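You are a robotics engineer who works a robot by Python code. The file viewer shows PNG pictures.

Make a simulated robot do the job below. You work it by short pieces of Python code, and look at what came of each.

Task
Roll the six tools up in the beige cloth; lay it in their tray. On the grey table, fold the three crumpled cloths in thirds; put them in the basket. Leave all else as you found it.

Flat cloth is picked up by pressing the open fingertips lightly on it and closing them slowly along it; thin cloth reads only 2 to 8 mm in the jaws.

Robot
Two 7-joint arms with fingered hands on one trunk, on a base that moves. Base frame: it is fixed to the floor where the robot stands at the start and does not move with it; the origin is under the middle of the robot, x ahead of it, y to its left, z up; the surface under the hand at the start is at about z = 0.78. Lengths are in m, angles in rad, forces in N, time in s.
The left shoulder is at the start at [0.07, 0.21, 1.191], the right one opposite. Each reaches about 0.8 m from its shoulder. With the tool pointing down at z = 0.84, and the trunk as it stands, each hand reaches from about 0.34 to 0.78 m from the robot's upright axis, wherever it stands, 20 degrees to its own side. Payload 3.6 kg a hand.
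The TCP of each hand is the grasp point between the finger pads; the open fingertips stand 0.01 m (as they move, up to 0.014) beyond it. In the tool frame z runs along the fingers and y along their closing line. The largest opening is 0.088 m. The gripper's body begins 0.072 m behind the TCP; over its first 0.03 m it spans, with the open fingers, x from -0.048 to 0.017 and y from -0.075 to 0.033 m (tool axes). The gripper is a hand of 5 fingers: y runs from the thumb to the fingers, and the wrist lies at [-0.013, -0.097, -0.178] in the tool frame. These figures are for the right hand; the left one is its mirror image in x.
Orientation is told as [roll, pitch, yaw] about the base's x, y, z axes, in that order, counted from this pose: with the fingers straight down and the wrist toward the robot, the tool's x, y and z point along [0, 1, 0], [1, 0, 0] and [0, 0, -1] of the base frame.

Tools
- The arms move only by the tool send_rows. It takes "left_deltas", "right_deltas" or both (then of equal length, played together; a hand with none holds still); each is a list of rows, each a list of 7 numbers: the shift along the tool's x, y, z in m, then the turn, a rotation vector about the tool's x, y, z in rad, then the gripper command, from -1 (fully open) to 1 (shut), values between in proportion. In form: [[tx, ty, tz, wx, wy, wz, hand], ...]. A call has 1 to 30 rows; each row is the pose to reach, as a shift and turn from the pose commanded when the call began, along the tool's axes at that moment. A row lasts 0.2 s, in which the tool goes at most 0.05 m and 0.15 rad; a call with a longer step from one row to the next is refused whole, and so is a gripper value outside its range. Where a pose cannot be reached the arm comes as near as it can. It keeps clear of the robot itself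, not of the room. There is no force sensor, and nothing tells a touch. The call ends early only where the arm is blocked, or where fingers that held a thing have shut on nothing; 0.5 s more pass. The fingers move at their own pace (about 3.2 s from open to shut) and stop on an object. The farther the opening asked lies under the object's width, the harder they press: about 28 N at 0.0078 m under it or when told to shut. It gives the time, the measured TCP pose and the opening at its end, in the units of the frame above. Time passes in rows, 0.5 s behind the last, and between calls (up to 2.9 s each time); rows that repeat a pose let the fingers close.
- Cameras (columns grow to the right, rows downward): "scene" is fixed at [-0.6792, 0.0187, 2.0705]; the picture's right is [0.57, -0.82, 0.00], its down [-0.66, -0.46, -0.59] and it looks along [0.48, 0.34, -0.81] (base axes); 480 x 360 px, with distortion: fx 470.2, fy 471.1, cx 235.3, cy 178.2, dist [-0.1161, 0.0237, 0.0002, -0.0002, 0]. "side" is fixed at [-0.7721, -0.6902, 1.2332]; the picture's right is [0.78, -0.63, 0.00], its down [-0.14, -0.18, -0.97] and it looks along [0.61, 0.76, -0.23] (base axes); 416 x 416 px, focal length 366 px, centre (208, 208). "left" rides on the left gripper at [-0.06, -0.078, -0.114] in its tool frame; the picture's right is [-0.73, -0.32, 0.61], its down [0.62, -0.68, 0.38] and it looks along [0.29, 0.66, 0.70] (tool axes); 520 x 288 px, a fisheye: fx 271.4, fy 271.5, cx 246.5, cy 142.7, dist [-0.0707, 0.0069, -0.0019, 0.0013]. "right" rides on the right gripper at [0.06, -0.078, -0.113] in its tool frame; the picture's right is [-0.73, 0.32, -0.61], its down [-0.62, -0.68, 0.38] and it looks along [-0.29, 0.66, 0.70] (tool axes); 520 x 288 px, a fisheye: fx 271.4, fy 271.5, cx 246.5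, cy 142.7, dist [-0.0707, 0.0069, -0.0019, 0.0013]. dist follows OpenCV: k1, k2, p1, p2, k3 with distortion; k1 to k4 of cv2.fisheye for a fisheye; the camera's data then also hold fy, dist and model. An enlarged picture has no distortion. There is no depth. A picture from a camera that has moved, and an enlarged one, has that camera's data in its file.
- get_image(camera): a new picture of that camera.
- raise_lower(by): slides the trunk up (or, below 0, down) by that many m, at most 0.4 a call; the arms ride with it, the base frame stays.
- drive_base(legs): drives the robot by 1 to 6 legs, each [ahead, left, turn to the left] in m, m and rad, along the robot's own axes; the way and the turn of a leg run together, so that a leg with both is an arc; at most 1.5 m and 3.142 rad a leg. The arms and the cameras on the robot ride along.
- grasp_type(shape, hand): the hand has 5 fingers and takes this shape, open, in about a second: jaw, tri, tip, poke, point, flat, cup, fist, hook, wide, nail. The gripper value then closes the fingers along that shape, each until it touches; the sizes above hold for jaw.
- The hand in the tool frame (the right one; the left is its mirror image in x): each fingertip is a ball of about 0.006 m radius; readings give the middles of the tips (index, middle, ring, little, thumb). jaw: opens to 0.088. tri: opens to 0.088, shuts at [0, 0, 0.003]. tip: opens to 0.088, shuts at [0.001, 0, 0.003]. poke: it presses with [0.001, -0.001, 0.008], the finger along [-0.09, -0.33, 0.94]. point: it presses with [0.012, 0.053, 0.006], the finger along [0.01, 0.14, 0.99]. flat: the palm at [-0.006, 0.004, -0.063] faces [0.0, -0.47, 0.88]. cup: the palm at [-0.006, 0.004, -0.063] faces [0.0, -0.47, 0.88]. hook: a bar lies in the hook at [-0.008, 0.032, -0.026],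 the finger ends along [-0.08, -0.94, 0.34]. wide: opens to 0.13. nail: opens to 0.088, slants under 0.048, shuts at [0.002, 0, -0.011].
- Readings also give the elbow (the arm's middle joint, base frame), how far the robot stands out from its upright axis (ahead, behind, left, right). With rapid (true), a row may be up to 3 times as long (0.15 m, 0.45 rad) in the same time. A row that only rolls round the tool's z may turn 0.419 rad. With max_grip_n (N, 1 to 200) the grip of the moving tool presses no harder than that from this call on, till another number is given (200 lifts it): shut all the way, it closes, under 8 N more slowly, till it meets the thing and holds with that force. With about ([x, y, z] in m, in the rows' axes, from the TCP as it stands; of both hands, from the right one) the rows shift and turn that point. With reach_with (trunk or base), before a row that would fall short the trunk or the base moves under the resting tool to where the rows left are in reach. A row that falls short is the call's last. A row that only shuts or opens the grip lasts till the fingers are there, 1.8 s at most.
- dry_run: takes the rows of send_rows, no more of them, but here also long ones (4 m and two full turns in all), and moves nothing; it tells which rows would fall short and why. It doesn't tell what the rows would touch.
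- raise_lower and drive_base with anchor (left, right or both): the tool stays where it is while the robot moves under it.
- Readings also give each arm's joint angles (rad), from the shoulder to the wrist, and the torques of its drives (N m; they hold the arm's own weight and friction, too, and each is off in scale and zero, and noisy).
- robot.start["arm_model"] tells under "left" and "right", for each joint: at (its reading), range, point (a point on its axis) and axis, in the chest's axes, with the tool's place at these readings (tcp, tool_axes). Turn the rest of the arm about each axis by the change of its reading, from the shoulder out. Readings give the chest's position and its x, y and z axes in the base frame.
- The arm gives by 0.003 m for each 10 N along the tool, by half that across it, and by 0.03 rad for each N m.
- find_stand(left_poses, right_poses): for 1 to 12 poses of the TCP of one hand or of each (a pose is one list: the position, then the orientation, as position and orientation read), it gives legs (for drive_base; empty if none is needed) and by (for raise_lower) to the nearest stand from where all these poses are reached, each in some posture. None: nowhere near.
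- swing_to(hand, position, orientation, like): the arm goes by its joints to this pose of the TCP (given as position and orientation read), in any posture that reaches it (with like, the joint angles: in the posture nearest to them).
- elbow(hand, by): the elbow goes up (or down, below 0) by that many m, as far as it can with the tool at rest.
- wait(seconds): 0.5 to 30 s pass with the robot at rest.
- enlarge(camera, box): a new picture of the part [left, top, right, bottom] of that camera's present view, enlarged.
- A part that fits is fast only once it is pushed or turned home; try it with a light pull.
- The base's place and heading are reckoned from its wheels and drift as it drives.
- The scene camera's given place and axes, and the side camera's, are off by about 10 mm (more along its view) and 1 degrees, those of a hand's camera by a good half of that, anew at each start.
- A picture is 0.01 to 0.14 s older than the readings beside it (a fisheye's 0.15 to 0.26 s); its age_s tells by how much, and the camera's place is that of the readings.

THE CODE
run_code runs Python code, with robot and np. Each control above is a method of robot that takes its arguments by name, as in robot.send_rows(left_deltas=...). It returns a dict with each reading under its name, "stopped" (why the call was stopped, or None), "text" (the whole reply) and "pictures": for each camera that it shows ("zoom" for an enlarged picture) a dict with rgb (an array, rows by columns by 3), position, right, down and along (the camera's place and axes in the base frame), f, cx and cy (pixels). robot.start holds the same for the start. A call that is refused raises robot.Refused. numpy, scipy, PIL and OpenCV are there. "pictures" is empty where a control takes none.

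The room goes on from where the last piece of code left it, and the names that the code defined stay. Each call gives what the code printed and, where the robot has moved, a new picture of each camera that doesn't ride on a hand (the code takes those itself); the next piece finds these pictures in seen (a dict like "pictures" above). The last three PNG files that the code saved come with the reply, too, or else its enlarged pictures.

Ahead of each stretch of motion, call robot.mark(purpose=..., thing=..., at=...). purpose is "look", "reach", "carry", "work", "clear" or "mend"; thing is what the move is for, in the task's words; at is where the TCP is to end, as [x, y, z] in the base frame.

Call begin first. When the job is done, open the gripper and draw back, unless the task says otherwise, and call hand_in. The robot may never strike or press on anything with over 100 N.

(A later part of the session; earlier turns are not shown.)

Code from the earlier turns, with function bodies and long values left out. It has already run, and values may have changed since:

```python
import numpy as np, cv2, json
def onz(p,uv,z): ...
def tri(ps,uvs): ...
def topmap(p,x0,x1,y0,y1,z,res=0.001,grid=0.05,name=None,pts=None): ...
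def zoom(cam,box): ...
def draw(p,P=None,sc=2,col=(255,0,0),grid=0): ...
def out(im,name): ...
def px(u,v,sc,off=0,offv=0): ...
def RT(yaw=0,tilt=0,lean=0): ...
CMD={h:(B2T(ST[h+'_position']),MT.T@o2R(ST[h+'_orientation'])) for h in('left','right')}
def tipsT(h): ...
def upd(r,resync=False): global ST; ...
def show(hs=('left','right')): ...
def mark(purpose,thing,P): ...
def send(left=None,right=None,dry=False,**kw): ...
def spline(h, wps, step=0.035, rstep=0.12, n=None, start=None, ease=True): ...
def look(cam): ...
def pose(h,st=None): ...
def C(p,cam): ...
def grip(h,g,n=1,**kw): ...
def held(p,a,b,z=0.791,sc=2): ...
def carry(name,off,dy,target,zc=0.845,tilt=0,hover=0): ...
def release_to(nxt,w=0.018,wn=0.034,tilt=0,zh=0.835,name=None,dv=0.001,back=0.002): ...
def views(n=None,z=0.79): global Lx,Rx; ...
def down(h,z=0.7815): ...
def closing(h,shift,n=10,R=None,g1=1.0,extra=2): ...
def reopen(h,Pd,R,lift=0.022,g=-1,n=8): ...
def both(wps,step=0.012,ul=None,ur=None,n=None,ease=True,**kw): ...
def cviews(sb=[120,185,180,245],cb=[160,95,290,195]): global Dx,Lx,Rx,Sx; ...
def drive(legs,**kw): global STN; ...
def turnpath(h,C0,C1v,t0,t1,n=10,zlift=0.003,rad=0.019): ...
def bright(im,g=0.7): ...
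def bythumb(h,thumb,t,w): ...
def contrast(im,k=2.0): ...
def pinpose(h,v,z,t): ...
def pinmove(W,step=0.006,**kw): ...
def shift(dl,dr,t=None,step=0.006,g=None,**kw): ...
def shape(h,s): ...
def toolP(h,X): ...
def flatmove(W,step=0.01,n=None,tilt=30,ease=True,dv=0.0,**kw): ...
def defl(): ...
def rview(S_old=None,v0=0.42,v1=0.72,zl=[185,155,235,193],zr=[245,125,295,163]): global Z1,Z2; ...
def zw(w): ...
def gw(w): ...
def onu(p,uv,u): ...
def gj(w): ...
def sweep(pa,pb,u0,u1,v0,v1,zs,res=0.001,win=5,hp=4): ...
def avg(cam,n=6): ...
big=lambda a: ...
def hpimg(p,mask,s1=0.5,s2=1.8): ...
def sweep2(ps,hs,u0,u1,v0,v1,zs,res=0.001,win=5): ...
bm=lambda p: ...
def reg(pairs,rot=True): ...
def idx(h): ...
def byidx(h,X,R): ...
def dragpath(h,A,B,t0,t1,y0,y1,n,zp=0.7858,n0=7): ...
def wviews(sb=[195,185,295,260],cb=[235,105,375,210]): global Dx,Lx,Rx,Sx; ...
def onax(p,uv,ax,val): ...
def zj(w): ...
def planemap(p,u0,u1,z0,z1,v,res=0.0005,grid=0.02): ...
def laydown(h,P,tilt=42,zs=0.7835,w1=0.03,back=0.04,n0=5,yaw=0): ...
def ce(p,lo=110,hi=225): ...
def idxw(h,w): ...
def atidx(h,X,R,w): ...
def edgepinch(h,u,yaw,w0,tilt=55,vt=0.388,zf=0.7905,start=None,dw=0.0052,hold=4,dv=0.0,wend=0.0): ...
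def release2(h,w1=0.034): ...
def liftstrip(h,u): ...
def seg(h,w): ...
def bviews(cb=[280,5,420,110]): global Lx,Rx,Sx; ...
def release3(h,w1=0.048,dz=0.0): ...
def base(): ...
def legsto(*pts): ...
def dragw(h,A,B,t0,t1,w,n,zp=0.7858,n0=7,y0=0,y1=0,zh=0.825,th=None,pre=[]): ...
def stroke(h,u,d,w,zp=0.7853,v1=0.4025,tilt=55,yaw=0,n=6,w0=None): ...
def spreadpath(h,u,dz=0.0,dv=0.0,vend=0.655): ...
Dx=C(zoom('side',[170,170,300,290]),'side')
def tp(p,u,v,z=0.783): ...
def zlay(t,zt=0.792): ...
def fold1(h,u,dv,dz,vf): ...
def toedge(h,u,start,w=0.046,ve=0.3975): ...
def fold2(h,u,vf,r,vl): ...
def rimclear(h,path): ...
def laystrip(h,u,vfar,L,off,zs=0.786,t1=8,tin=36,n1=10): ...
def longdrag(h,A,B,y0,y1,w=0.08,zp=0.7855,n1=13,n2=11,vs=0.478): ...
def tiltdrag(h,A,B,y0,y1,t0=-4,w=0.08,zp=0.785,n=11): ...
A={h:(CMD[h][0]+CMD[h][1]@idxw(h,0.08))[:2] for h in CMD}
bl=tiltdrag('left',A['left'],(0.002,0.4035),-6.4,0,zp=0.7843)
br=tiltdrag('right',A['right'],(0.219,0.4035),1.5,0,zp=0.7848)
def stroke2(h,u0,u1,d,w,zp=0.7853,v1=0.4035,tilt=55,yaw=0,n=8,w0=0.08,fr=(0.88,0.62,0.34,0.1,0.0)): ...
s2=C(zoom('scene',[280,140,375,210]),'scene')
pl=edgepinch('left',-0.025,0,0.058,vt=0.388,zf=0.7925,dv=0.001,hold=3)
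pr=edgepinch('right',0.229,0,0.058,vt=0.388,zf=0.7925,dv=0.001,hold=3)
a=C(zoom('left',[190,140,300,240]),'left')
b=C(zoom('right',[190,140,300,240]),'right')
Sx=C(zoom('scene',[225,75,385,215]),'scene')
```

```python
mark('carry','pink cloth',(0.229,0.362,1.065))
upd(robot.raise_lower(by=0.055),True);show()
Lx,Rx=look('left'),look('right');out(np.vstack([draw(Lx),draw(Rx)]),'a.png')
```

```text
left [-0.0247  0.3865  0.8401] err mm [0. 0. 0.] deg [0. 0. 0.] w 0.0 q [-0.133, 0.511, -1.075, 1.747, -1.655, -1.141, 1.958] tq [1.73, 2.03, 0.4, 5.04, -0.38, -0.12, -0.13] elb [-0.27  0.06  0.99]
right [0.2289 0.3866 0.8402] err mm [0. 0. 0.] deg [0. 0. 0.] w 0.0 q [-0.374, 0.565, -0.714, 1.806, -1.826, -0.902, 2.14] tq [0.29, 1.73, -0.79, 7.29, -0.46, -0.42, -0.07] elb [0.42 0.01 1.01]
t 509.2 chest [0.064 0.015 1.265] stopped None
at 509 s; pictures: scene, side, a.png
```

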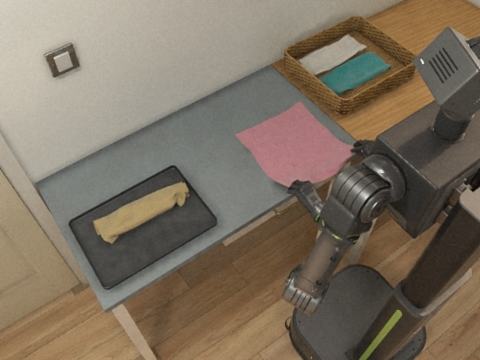

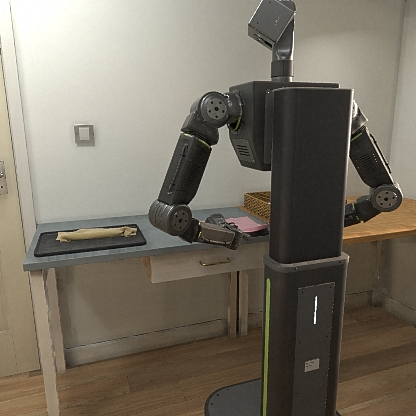

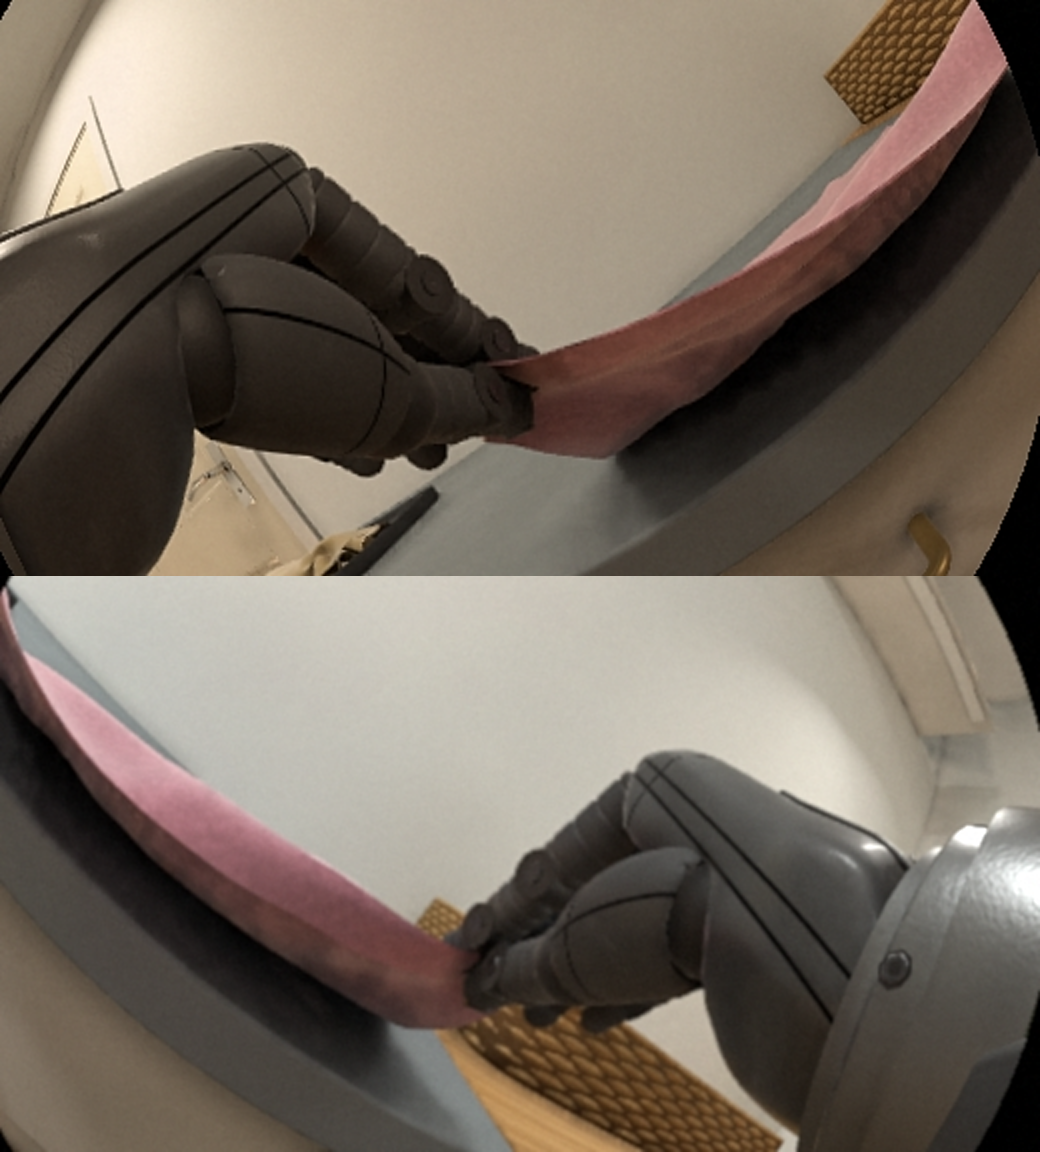

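```python
pl=spline('left',[((-0.033,0.455,0.96),RT(0,54),1),((-0.038,0.505,1.08),RT(0,58),1),((-0.040,0.497,1.155),RT(0,68),1)],n=15)
pr=spline('right',[((0.227,0.455,0.96),RT(0,54),1),((0.226,0.505,1.08),RT(0,58),1),((0.226,0.497,1.155),RT(0,68),1)],n=15)
t=send(pl,pr,dry=True);print(t[:200])
if t.startswith('every'):
    send(pl,pr);show();wviews(sb=[160,110,300,270],cb=[220,30,380,190])
```

```text
every row is in reach
left fingertips at the last pose, as now bent (base frame): [[0.167, 0.501, 1.156], [0.152, 0.507, 1.153], [0.136, 0.51, 1.153], [0.121, 0.505, 1.158], [0.16, 0.503, 1.15]]
right
left [-0.0405  0.4977  1.1559] err mm [-0.5  0.7  0.9] deg [-0.1 -0.2  0.3] w 0.0 q [0.25, 0.538, -0.787, 2.424, -0.944, -1.091, 1.101] tq [4.79, 4.31, 2.64, 3.73, -0.8, -0.26, -0.18] elb [-0.28  0.17  1.  ]
right [0.2243 0.4973 1.1553] err mm [-1.7  0.3  0.3] deg [-0.2 -0.   0.2] w 0.0 q [0.052, 0.604, -0.503, 2.475, -0.826, -0.883, 1.094] tq [3.92, 2.31, 2.47, 6.0, -0.96, -0.45, -0.16] elb [0.44 0.12 1.01]
t 512.8 chest [0.064 0.016 1.265] stopped None
at 514 s; pictures: scene, side, a.png, b.png, c.png
```

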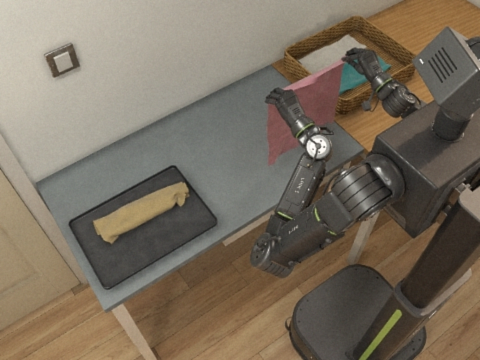

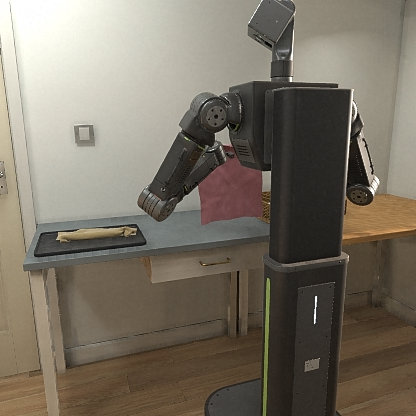

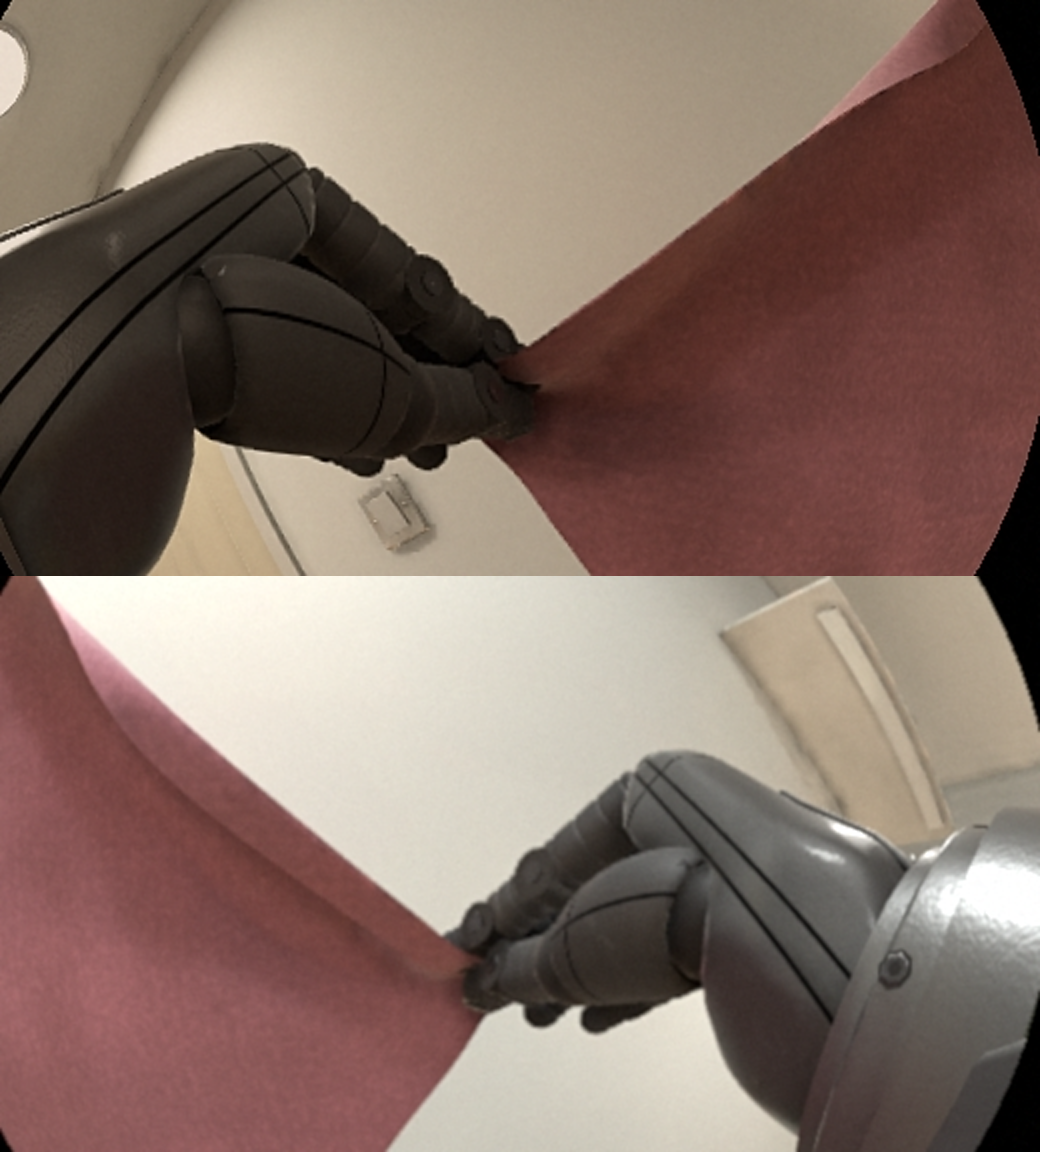

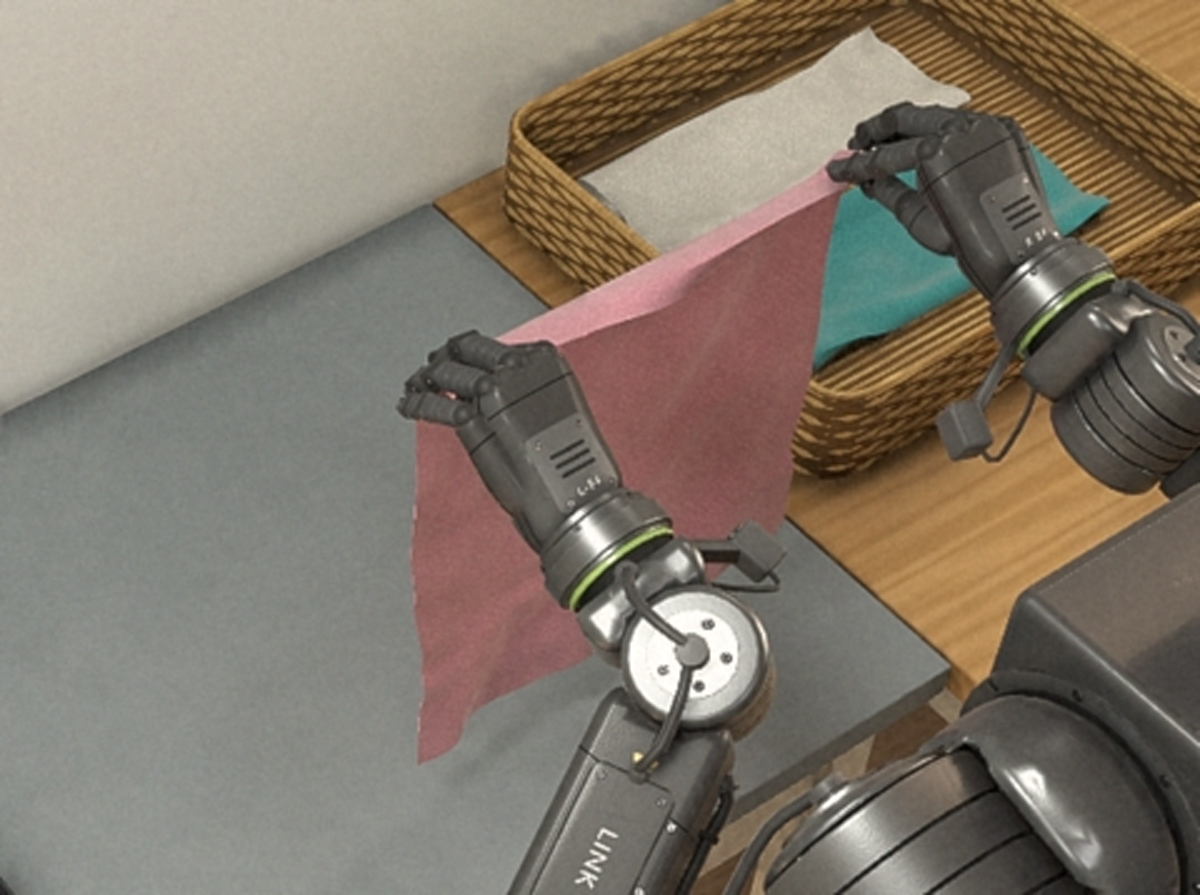

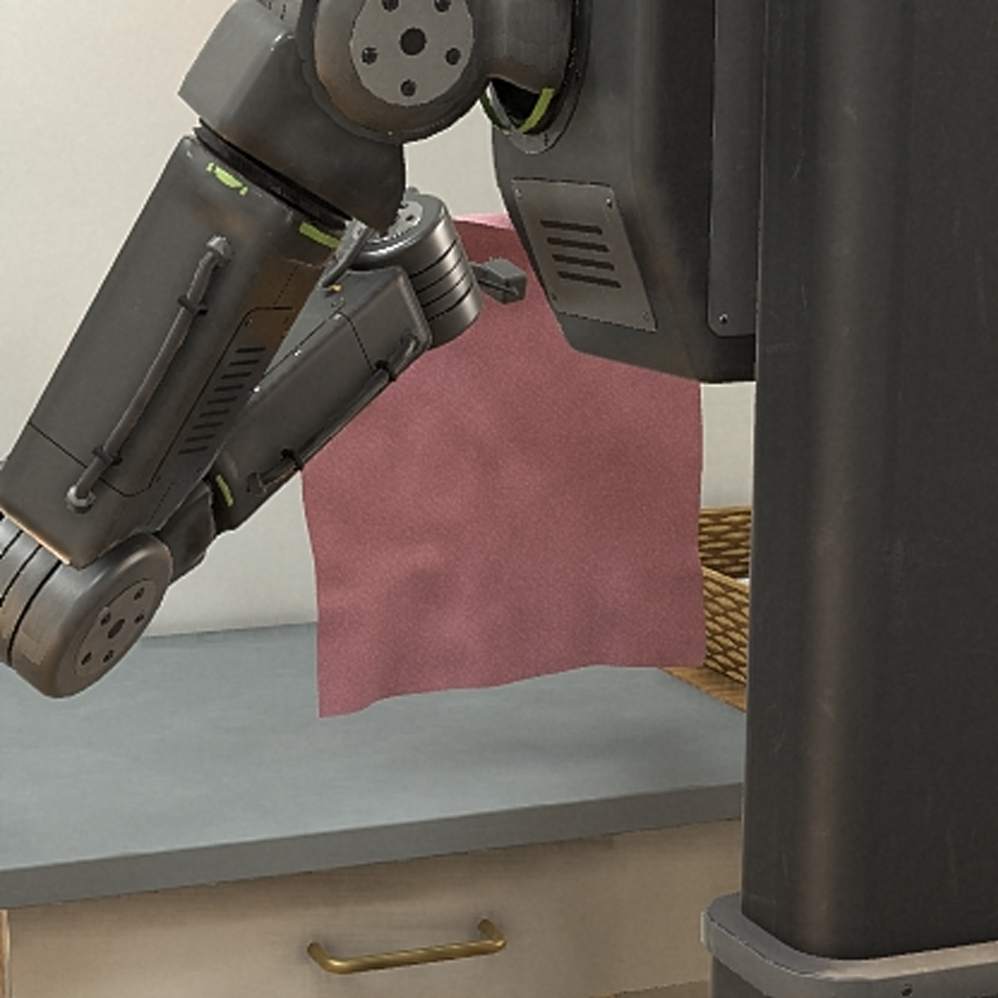

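```python
bl_=tri([Sx,Dx],[px(417,765,2.5),px(319,717,2.4)]);print(bl_,onax(Dx,px(703,668,2.4),1,0.505),[np.ravel(onax(Dx,px(*uv,2.4),1,0.505)).round(3).tolist() for uv in[(400,695),(500,686),(610,665)]])
offL=bl_[0]-pose('left')[0];print(offL,base())
drive(legsto((0.07,-0.095)));print(base());show()
T={h:tipsT(h) for h in('left','right')}
P=np.vstack([T['left'],T['right']])
s1=C(zoom('scene',[285,100,345,145]),'scene');s2=C(zoom('scene',[358,58,418,103]),'scene')
out(np.hstack([draw(s1,P,1.9),draw(s2,P,1.9)]),'a.png')
Sx=C(zoom('scene',[240,50,400,210]),'scene');Dx=C(zoom('side',[170,120,310,280]),'side');out(draw(Sx,None,2.5),'b.png');out(draw(Dx,None,2.4),'c.png')
```

```text
(array([-0.03767983,  0.51037296,  0.82103934]), [0.0003, 0.0003]) [0.2458 0.505  0.8301] [[0.018, 0.505, 0.832], [0.091, 0.505, 0.832], [0.174, 0.505, 0.839]]
[ 0.00286     0.0126369  -0.33486066] (np.float64(0.06049691318103273), np.float64(0.009768453922686658), np.float64(-0.00221695246963066))
(np.float64(0.07259578335766462), np.float64(-0.09176625610520976), np.float64(0.0007830475303692159))
left [-0.033   0.3878  1.1568] err mm [-0. -0.  0.] deg [ 0. -0. -0.] w 0.0 q [0.248, 0.539, -0.787, 2.426, -0.948, -1.087, 1.103] tq [5.45, 3.01, 2.9, 3.72, -0.66, -0.19, -0.18] elb [-0.28  0.06  1.  ]
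right [0.2322 0.3881 1.1566] err mm [0. 0. 0.] deg [-0. -0.  0.] w 0.0 q [0.052, 0.604, -0.503, 2.477, -0.826, -0.883, 1.094] tq [4.27, 2.14, 2.14, 5.47, -0.82, -0.42, -0.14] elb [0.45 0.02 1.01]
t 516.4 chest [ 0.073 -0.093  1.265] stopped None
at 518 s; pictures: scene, side, a.png, b.png, c.png
```

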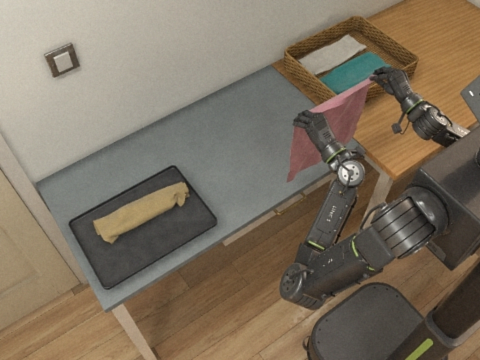

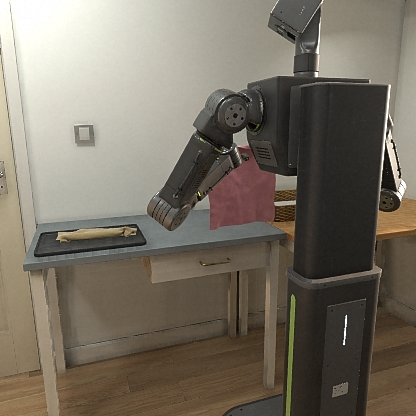

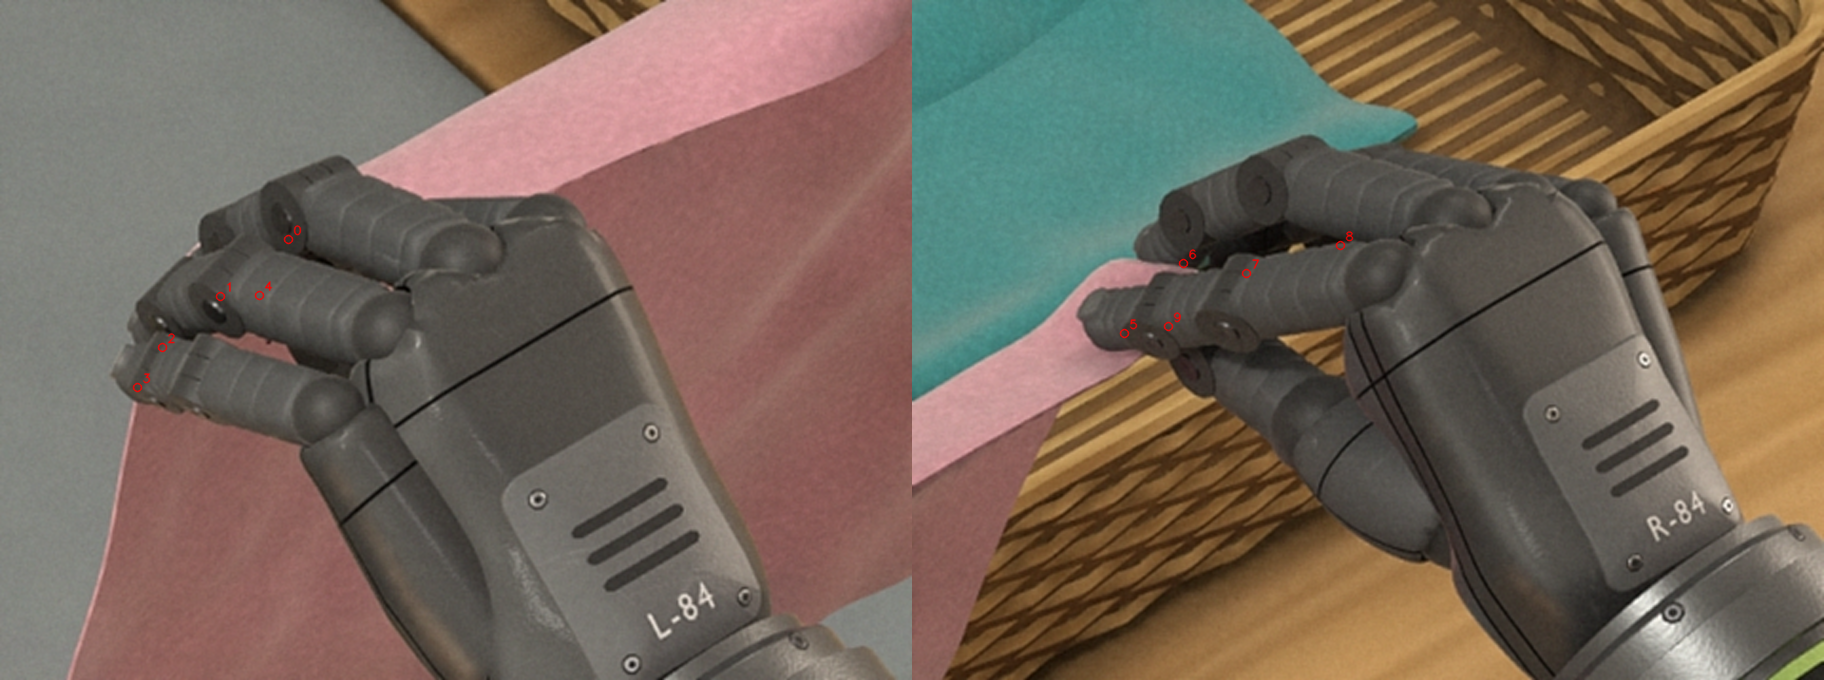

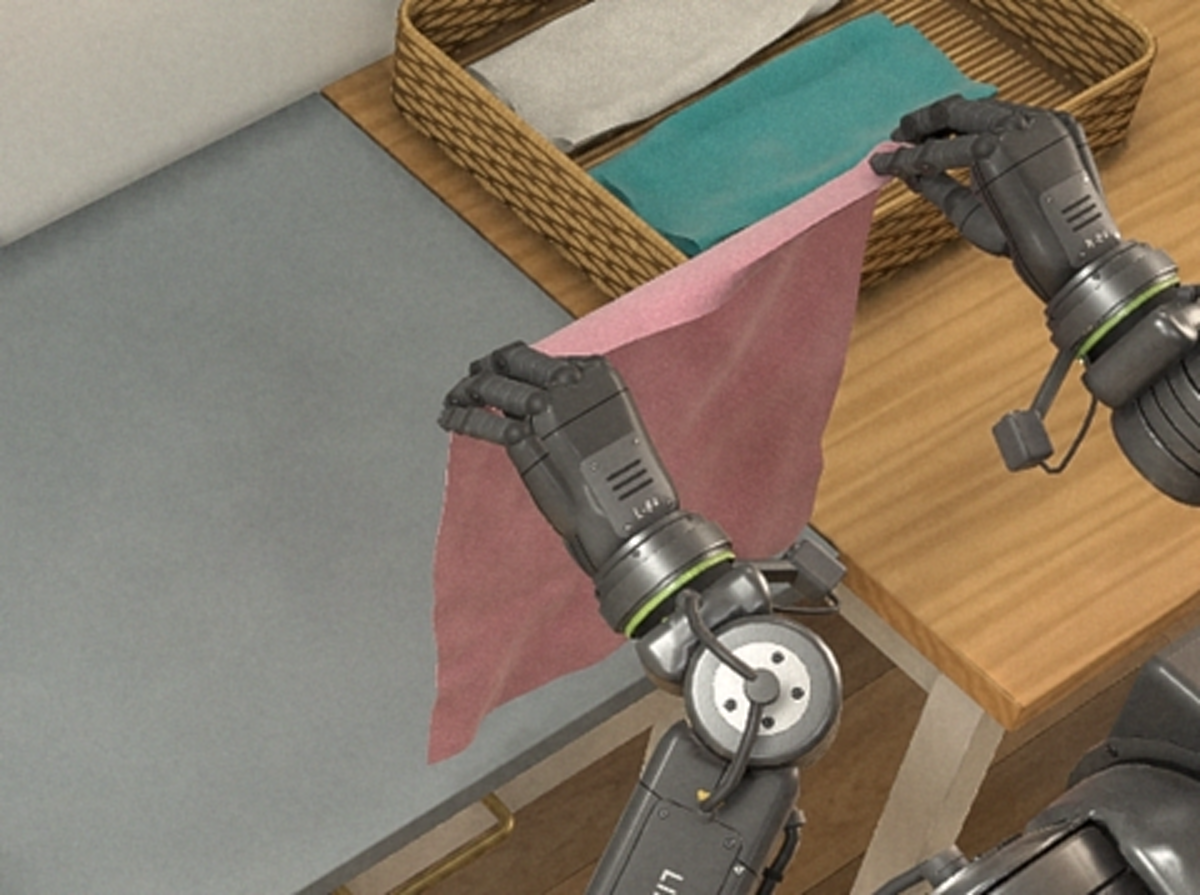

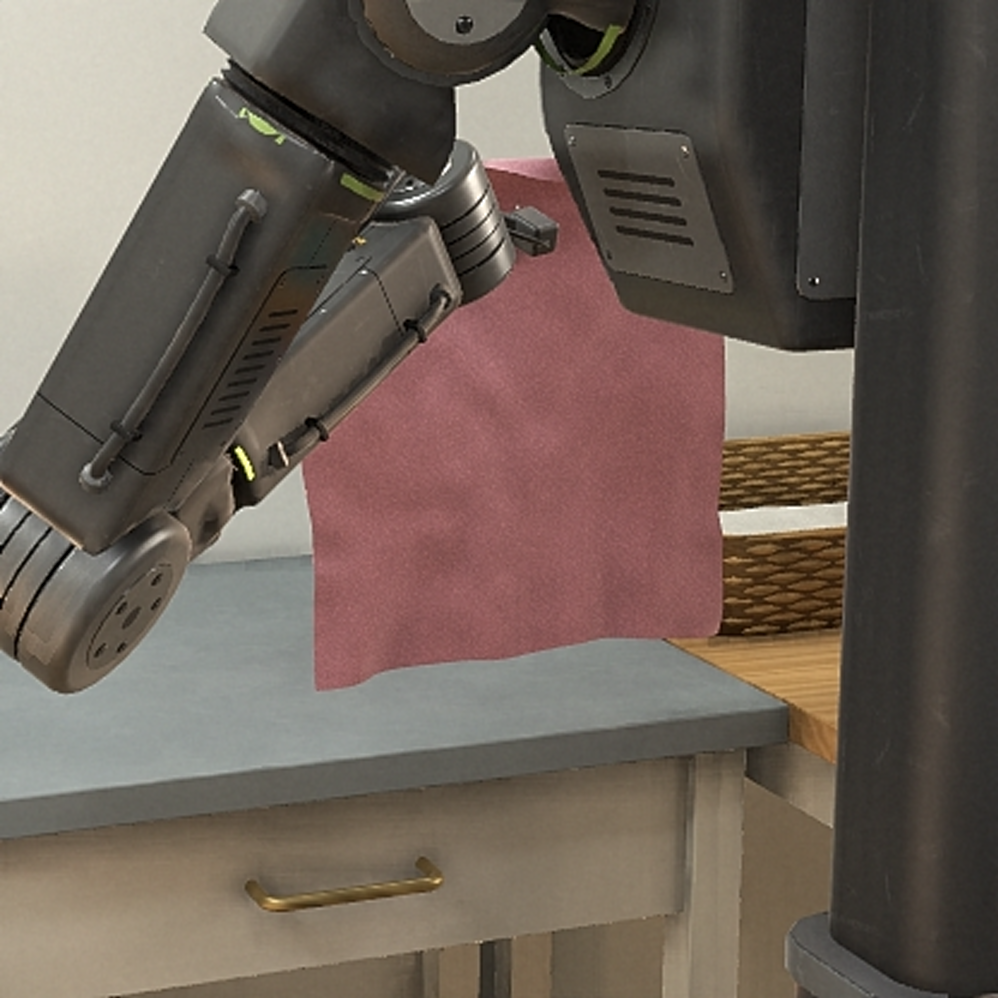

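```python
m1=np.ravel(onz(s1,px(133,378,1.9),T['left'][3][2]));m2=np.ravel(onz(s2,px(1108,323,1.9,912),T['right'][0][2]))
reg([(T['left'][3],m1),(T['right'][0],m2)],rot=False)
def spreadpath(h,u,dz=0.0,dv=0.0,vend=0.655):
    a=spline(h,[((0.5*(u+CMD[h][0][0]),0.362,1.138+0.5*dz),RT(0,76),1),((u,0.358,1.065+dz),RT(0,70),1)],n=8)
    b=spline(h,[((u,0.45+0.3*dv,1.055+0.8*dz),RT(0,55),1),((u,0.55+0.6*dv,0.99+0.5*dz),RT(0,38),1),((u,0.62+0.9*dv,0.928+0.2*dz),RT(0,26),1),((u,vend+dv,0.893),RT(0,22),1)],n=17,start=a[-1])
    return a+b
pl=spreadpath('left',-0.043,vend=0.656);pr=spreadpath('right',0.217,-0.008,-0.009,vend=0.656)
t=send(pl,pr,dry=True);print(t[:200])
if t.startswith('every'):
    mark('work','pink cloth',pr[-1][0])
    send(pl[:8],pr[:8]);show()
    Dx=C(zoom('side',[170,170,300,290]),'side');out(draw(Dx,None,2.4),'c.png')
```

```text
shift [0.0001 0.003 ] rot deg 0.0 res mm [[-0.6, 0.9], [0.6, -0.9]]
every row is in reach
left fingertips at the last pose, as now bent (base frame): [[0.221, 0.648, 0.89], [0.206, 0.652, 0.888], [0.19, 0.656, 0.89], [0.177, 0.658, 0.901], [0.212, 0.646, 0.887]]
right
left [-0.0434  0.3596  1.0637] err mm [-0.4  1.6 -1.3] deg [ 0.  -0.1 -0.1] w 0.0 q [0.005, 0.632, -0.852, 2.279, -1.391, -1.009, 1.529] tq [3.09, 3.77, 1.7, 5.35, -0.46, 0.05, -0.1] elb [-0.3  0.   1. ]
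right [0.2166 0.3596 1.056 ] err mm [-0.4  1.6 -1. ] deg [ 0.  -0.2 -0.2] w 0.0 q [-0.236, 0.511, -0.552, 2.279, -1.485, -0.73, 1.576] tq [1.55, 1.28, -0.04, 7.47, -0.48, -0.1, -0.07] elb [ 0.42 -0.06  0.99]
t 521.6 chest [ 0.073 -0.089  1.265] stopped None
at 522 s; pictures: scene, side, c.png
```

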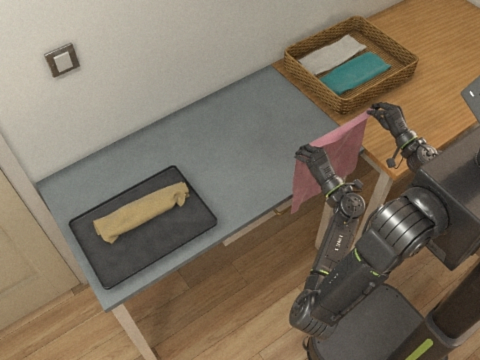

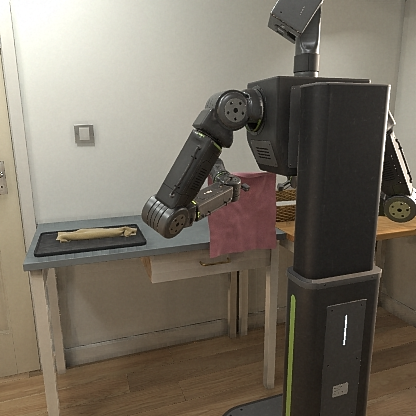

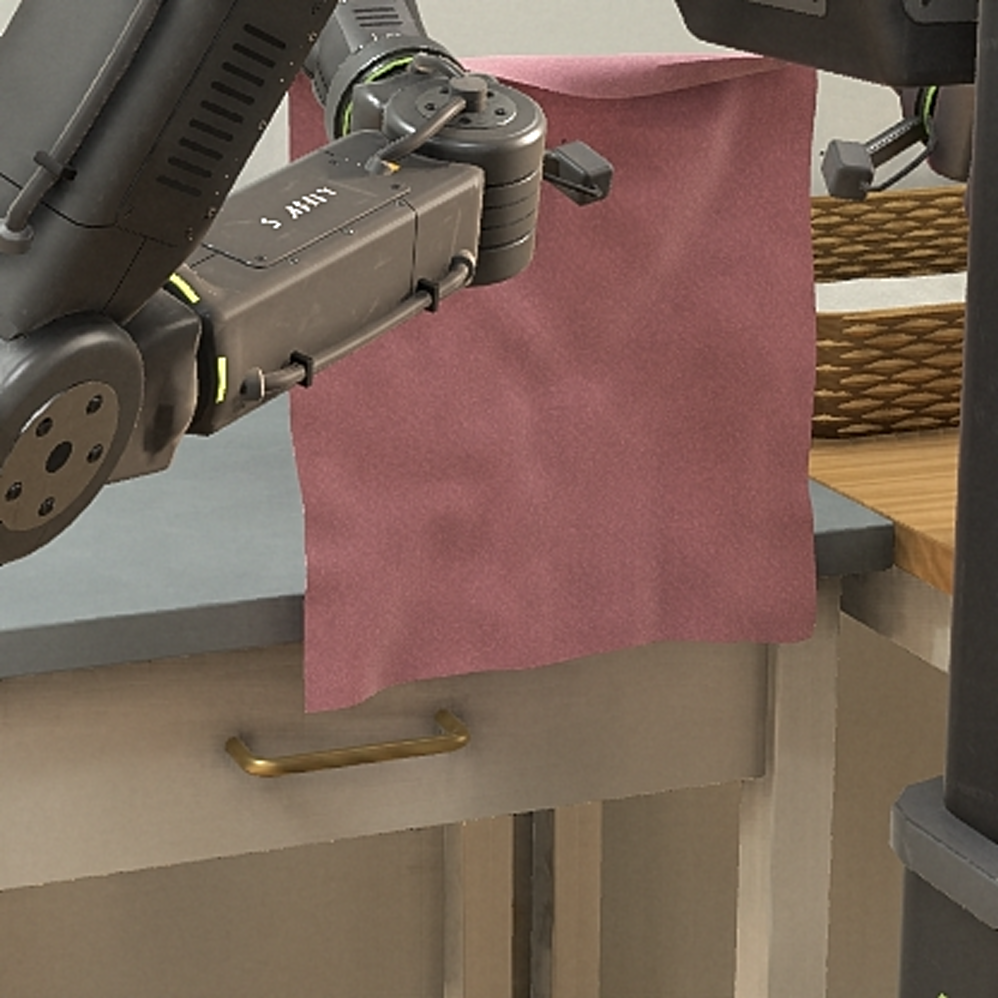

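```python
import inspect
show()
print(len(pl),len(pr))
for x in pl[7:]: print(np.round(x[0],3), x[2])
```

```text
left [-0.0434  0.3596  1.0637] err mm [-0.4  1.6 -1.3] deg [ 0.  -0.1 -0.1] w 0.0 q [0.005, 0.632, -0.852, 2.279, -1.391, -1.009, 1.529] tq [3.09, 3.77, 1.7, 5.35, -0.46, 0.05, -0.1] elb [-0.3  0.   1. ]
right [0.2166 0.3596 1.056 ] err mm [-0.4  1.6 -1. ] deg [ 0.  -0.2 -0.2] w 0.0 q [-0.236, 0.511, -0.552, 2.279, -1.485, -0.73, 1.576] tq [1.55, 1.28, -0.04, 7.47, -0.48, -0.1, -0.07] elb [ 0.42 -0.06  0.99]
t 521.6 chest [ 0.073 -0.089  1.265] stopped None
25 25
[-0.043  0.358  1.065] 1.0
[-0.043  0.367  1.065] 1.0
[-0.043  0.385  1.064] 1.0
[-0.043  0.409  1.062] 1.0
[-0.043  0.431  1.058] 1.0
[-0.043  0.453  1.054] 1.0
[-0.043  0.474  1.047] 1.0
[-0.043  0.494  1.035] 1.0
[-0.043  0.513  1.02 ] 1.0
[-0.043  0.532  1.004] 1.0
[-0.043  0.551  0.989] 1.0
[-0.043  0.569  0.975] 1.0
[-0.043  0.586  0.959] 1.0
[-0.043  0.604  0.943] 1.0
[-0.043  0.621  0.927] 1.0
[-0.043  0.638  0.911] 1.0
[-0.043  0.65   0.899] 1.0
[-0.043  0.656  0.893] 1.0
at 522 s; pictures: none, as the robot has not moved
```

```python
mark('work','pink cloth',pr[-1][0])
r=send(pl[8:],pr[8:]);show()
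wviews(sb=[180,180,295,275],cb=[235,105,375,220])
```

```text
left [-0.0428  0.658   0.8916] err mm [ 0.2  2.  -1.4] deg [-0.1 -0.1 -0.1] w 0.0 q [0.892, 0.134, -0.845, 0.75, -0.03, -0.557, 0.88] tq [11.73, 0.94, 1.52, 4.3, -0.2, 0.3, -0.11] elb [-0.16  0.23  1.09]
right [0.2166 0.6492 0.8915] err mm [-0.4  2.2 -1.5] deg [ 0.1  0.1 -0.1] w 0.0 q [0.806, 0.185, -0.712, 0.871, -0.023, -0.579, 0.752] tq [11.44, 0.12, 0.73, 7.08, -0.34, 0.27, -0.06] elb [0.32 0.22 1.07]
t 526.2 chest [ 0.073 -0.085  1.265] stopped None
at 526 s; pictures: scene, side, a.png, b.png, c.png
```

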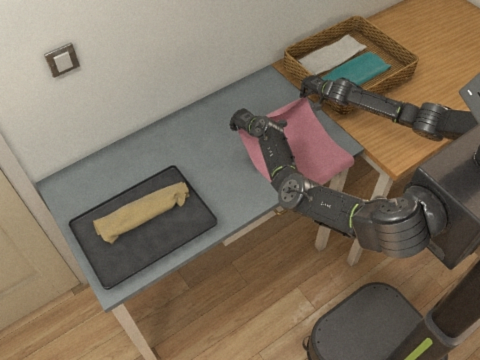

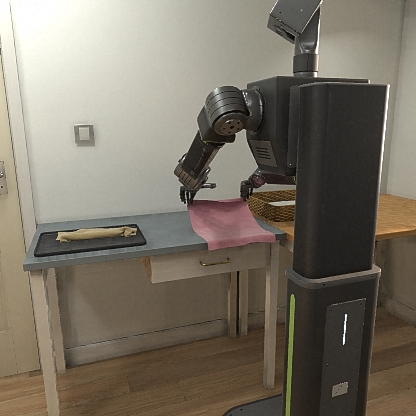

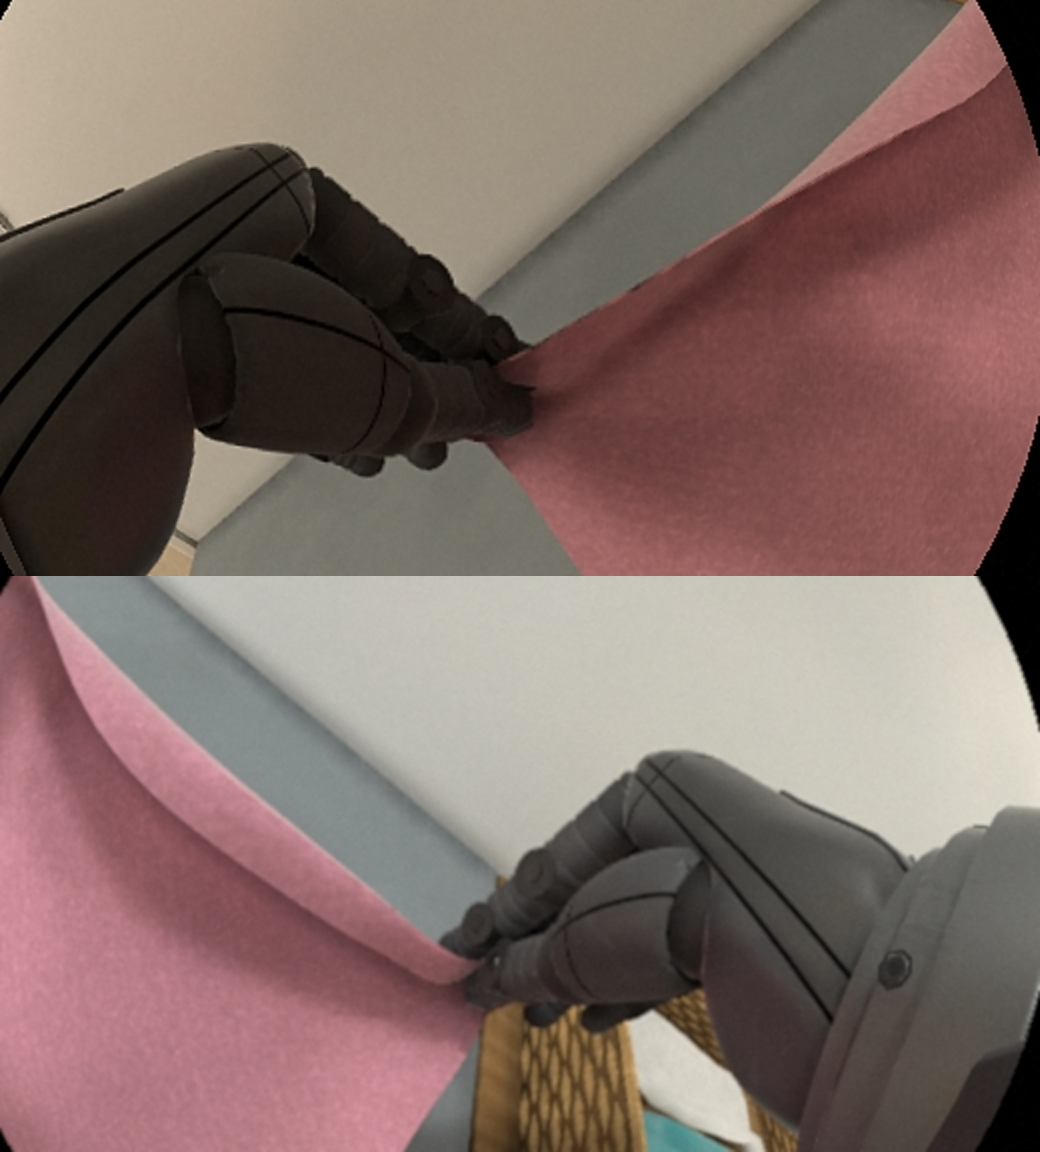

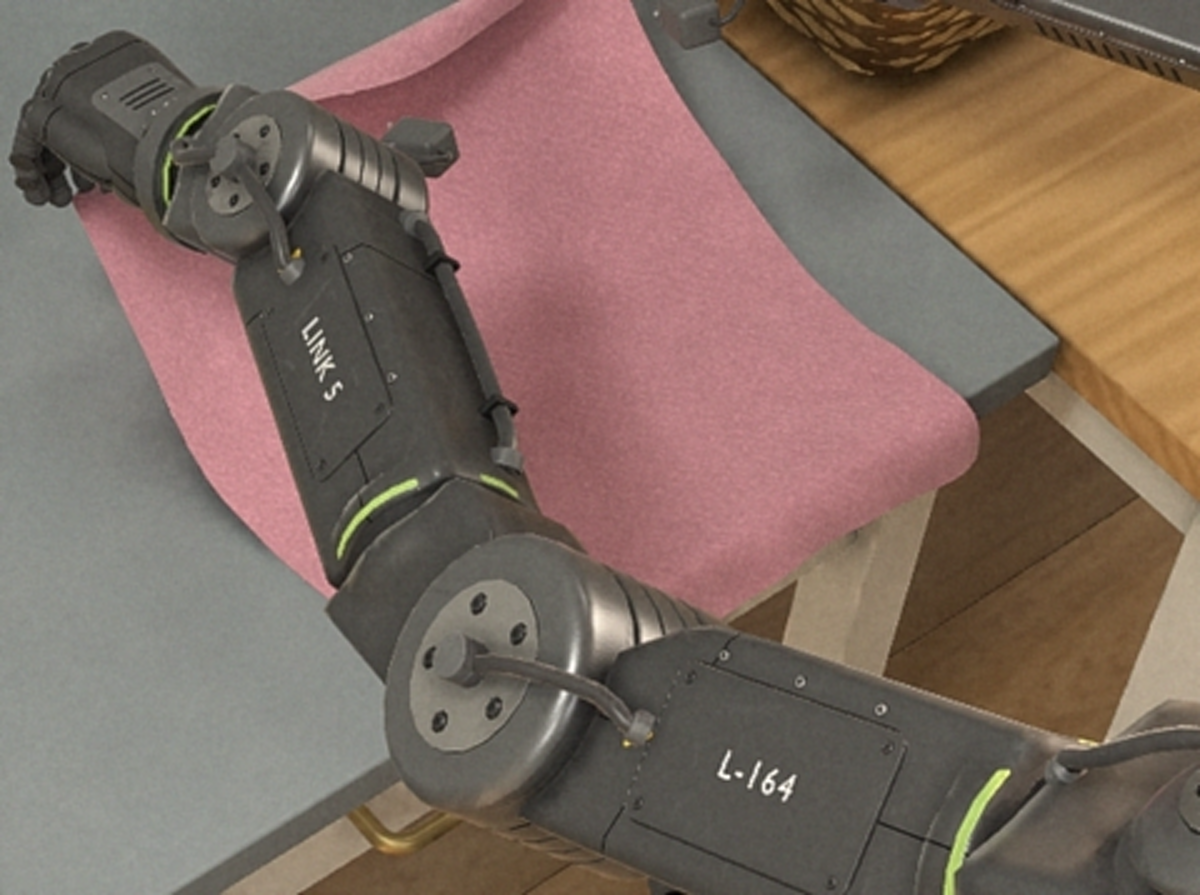

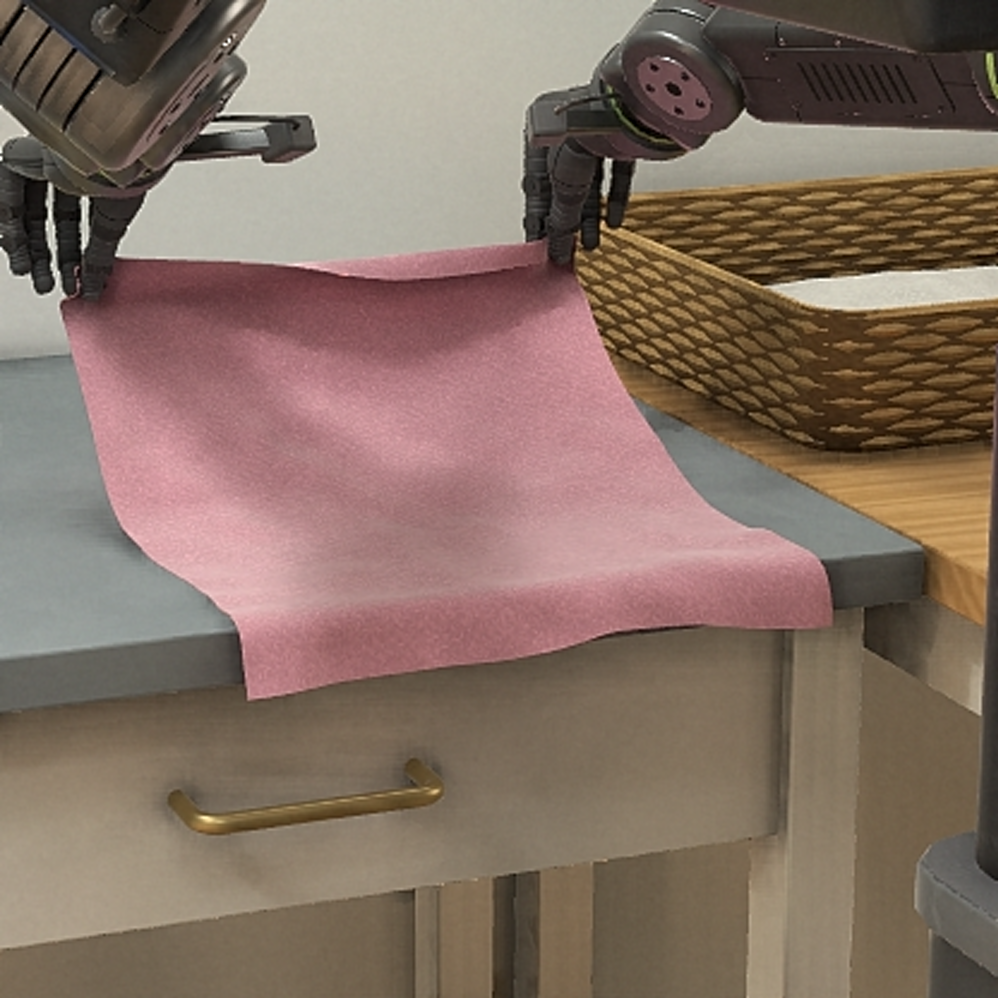

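```python
for nm,(x,y) in [('L hem',(247,699)),('L top',(240,622)),('mid hem',(530,656)),('mid2',(640,630)),('R hem',(832,625)),('R top',(812,555)),('table R corner top',(922,548)),('table R corner bot',(922,598)),('table edge top left',(200,636)),('table edge bot left',(200,688))]:
    print(nm,[np.round(onax(Dx,px(x,y,2.4),1,v),3) for v in (0.3975,0.385)])
for nm,(x,y) in [('R hem',(972,462)),('R edge',(965,398)),('mid',(870,520)),('mid',(725,615))]:
    print(nm,[np.round(onax(Sx,px(x,y,2.5),1,v),3) for v in (0.3975,0.385,0.375)])
print(np.round(tri([Sx,Dx],[px(972,462,2.5),px(832,625,2.4)])[0] if isinstance(tri([Sx,Dx],[px(972,462,2.5),px(832,625,2.4)]),tuple) else tri([Sx,Dx],[px(972,462,2.5),px(832,625,2.4)]),3))
S2=C(zoom('scene',[255,80,335,140]),'scene');out(draw(S2,None,2.2),'b.png')
D2=C(zoom('side',[183,185,255,225]),'side');out(draw(D2,None,2.6),'c.png')
```

```text
L hem [array([-0.045,  0.398,  0.746]), array([-0.049,  0.385,  0.751])]
L top [array([-0.048,  0.398,  0.783]), array([-0.052,  0.385,  0.788])]
mid hem [array([0.095, 0.398, 0.75 ]), array([0.09 , 0.385, 0.755])]
mid2 [array([0.152, 0.398, 0.756]), array([0.146, 0.385, 0.761])]
R hem [array([0.255, 0.398, 0.747]), array([0.248, 0.385, 0.752])]
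R top [array([0.242, 0.398, 0.784]), array([0.236, 0.385, 0.788])]
table R corner top [array([0.303, 0.398, 0.78 ]), array([0.295, 0.385, 0.785])]
table R corner bot [array([0.304, 0.398, 0.755]), array([0.296, 0.385, 0.76 ])]
table edge top left [array([-0.067,  0.398,  0.779]), array([-0.071,  0.385,  0.783])]
table edge bot left [array([-0.067,  0.398,  0.754]), array([-0.071,  0.385,  0.759])]
R hem [array([0.263, 0.398, 0.724]), array([0.245, 0.385, 0.751]), array([0.23 , 0.375, 0.773])]
R edge [array([0.244, 0.398, 0.786]), array([0.226, 0.385, 0.812]), array([0.211, 0.375, 0.833])]
mid [array([0.2  , 0.398, 0.729]), array([0.182, 0.385, 0.756]), array([0.169, 0.375, 0.778])]
mid [array([0.114, 0.398, 0.724]), array([0.099, 0.385, 0.752]), array([0.086, 0.375, 0.774])]
[0.246 0.385 0.751]
at 526 s; pictures: b.png, c.png
```

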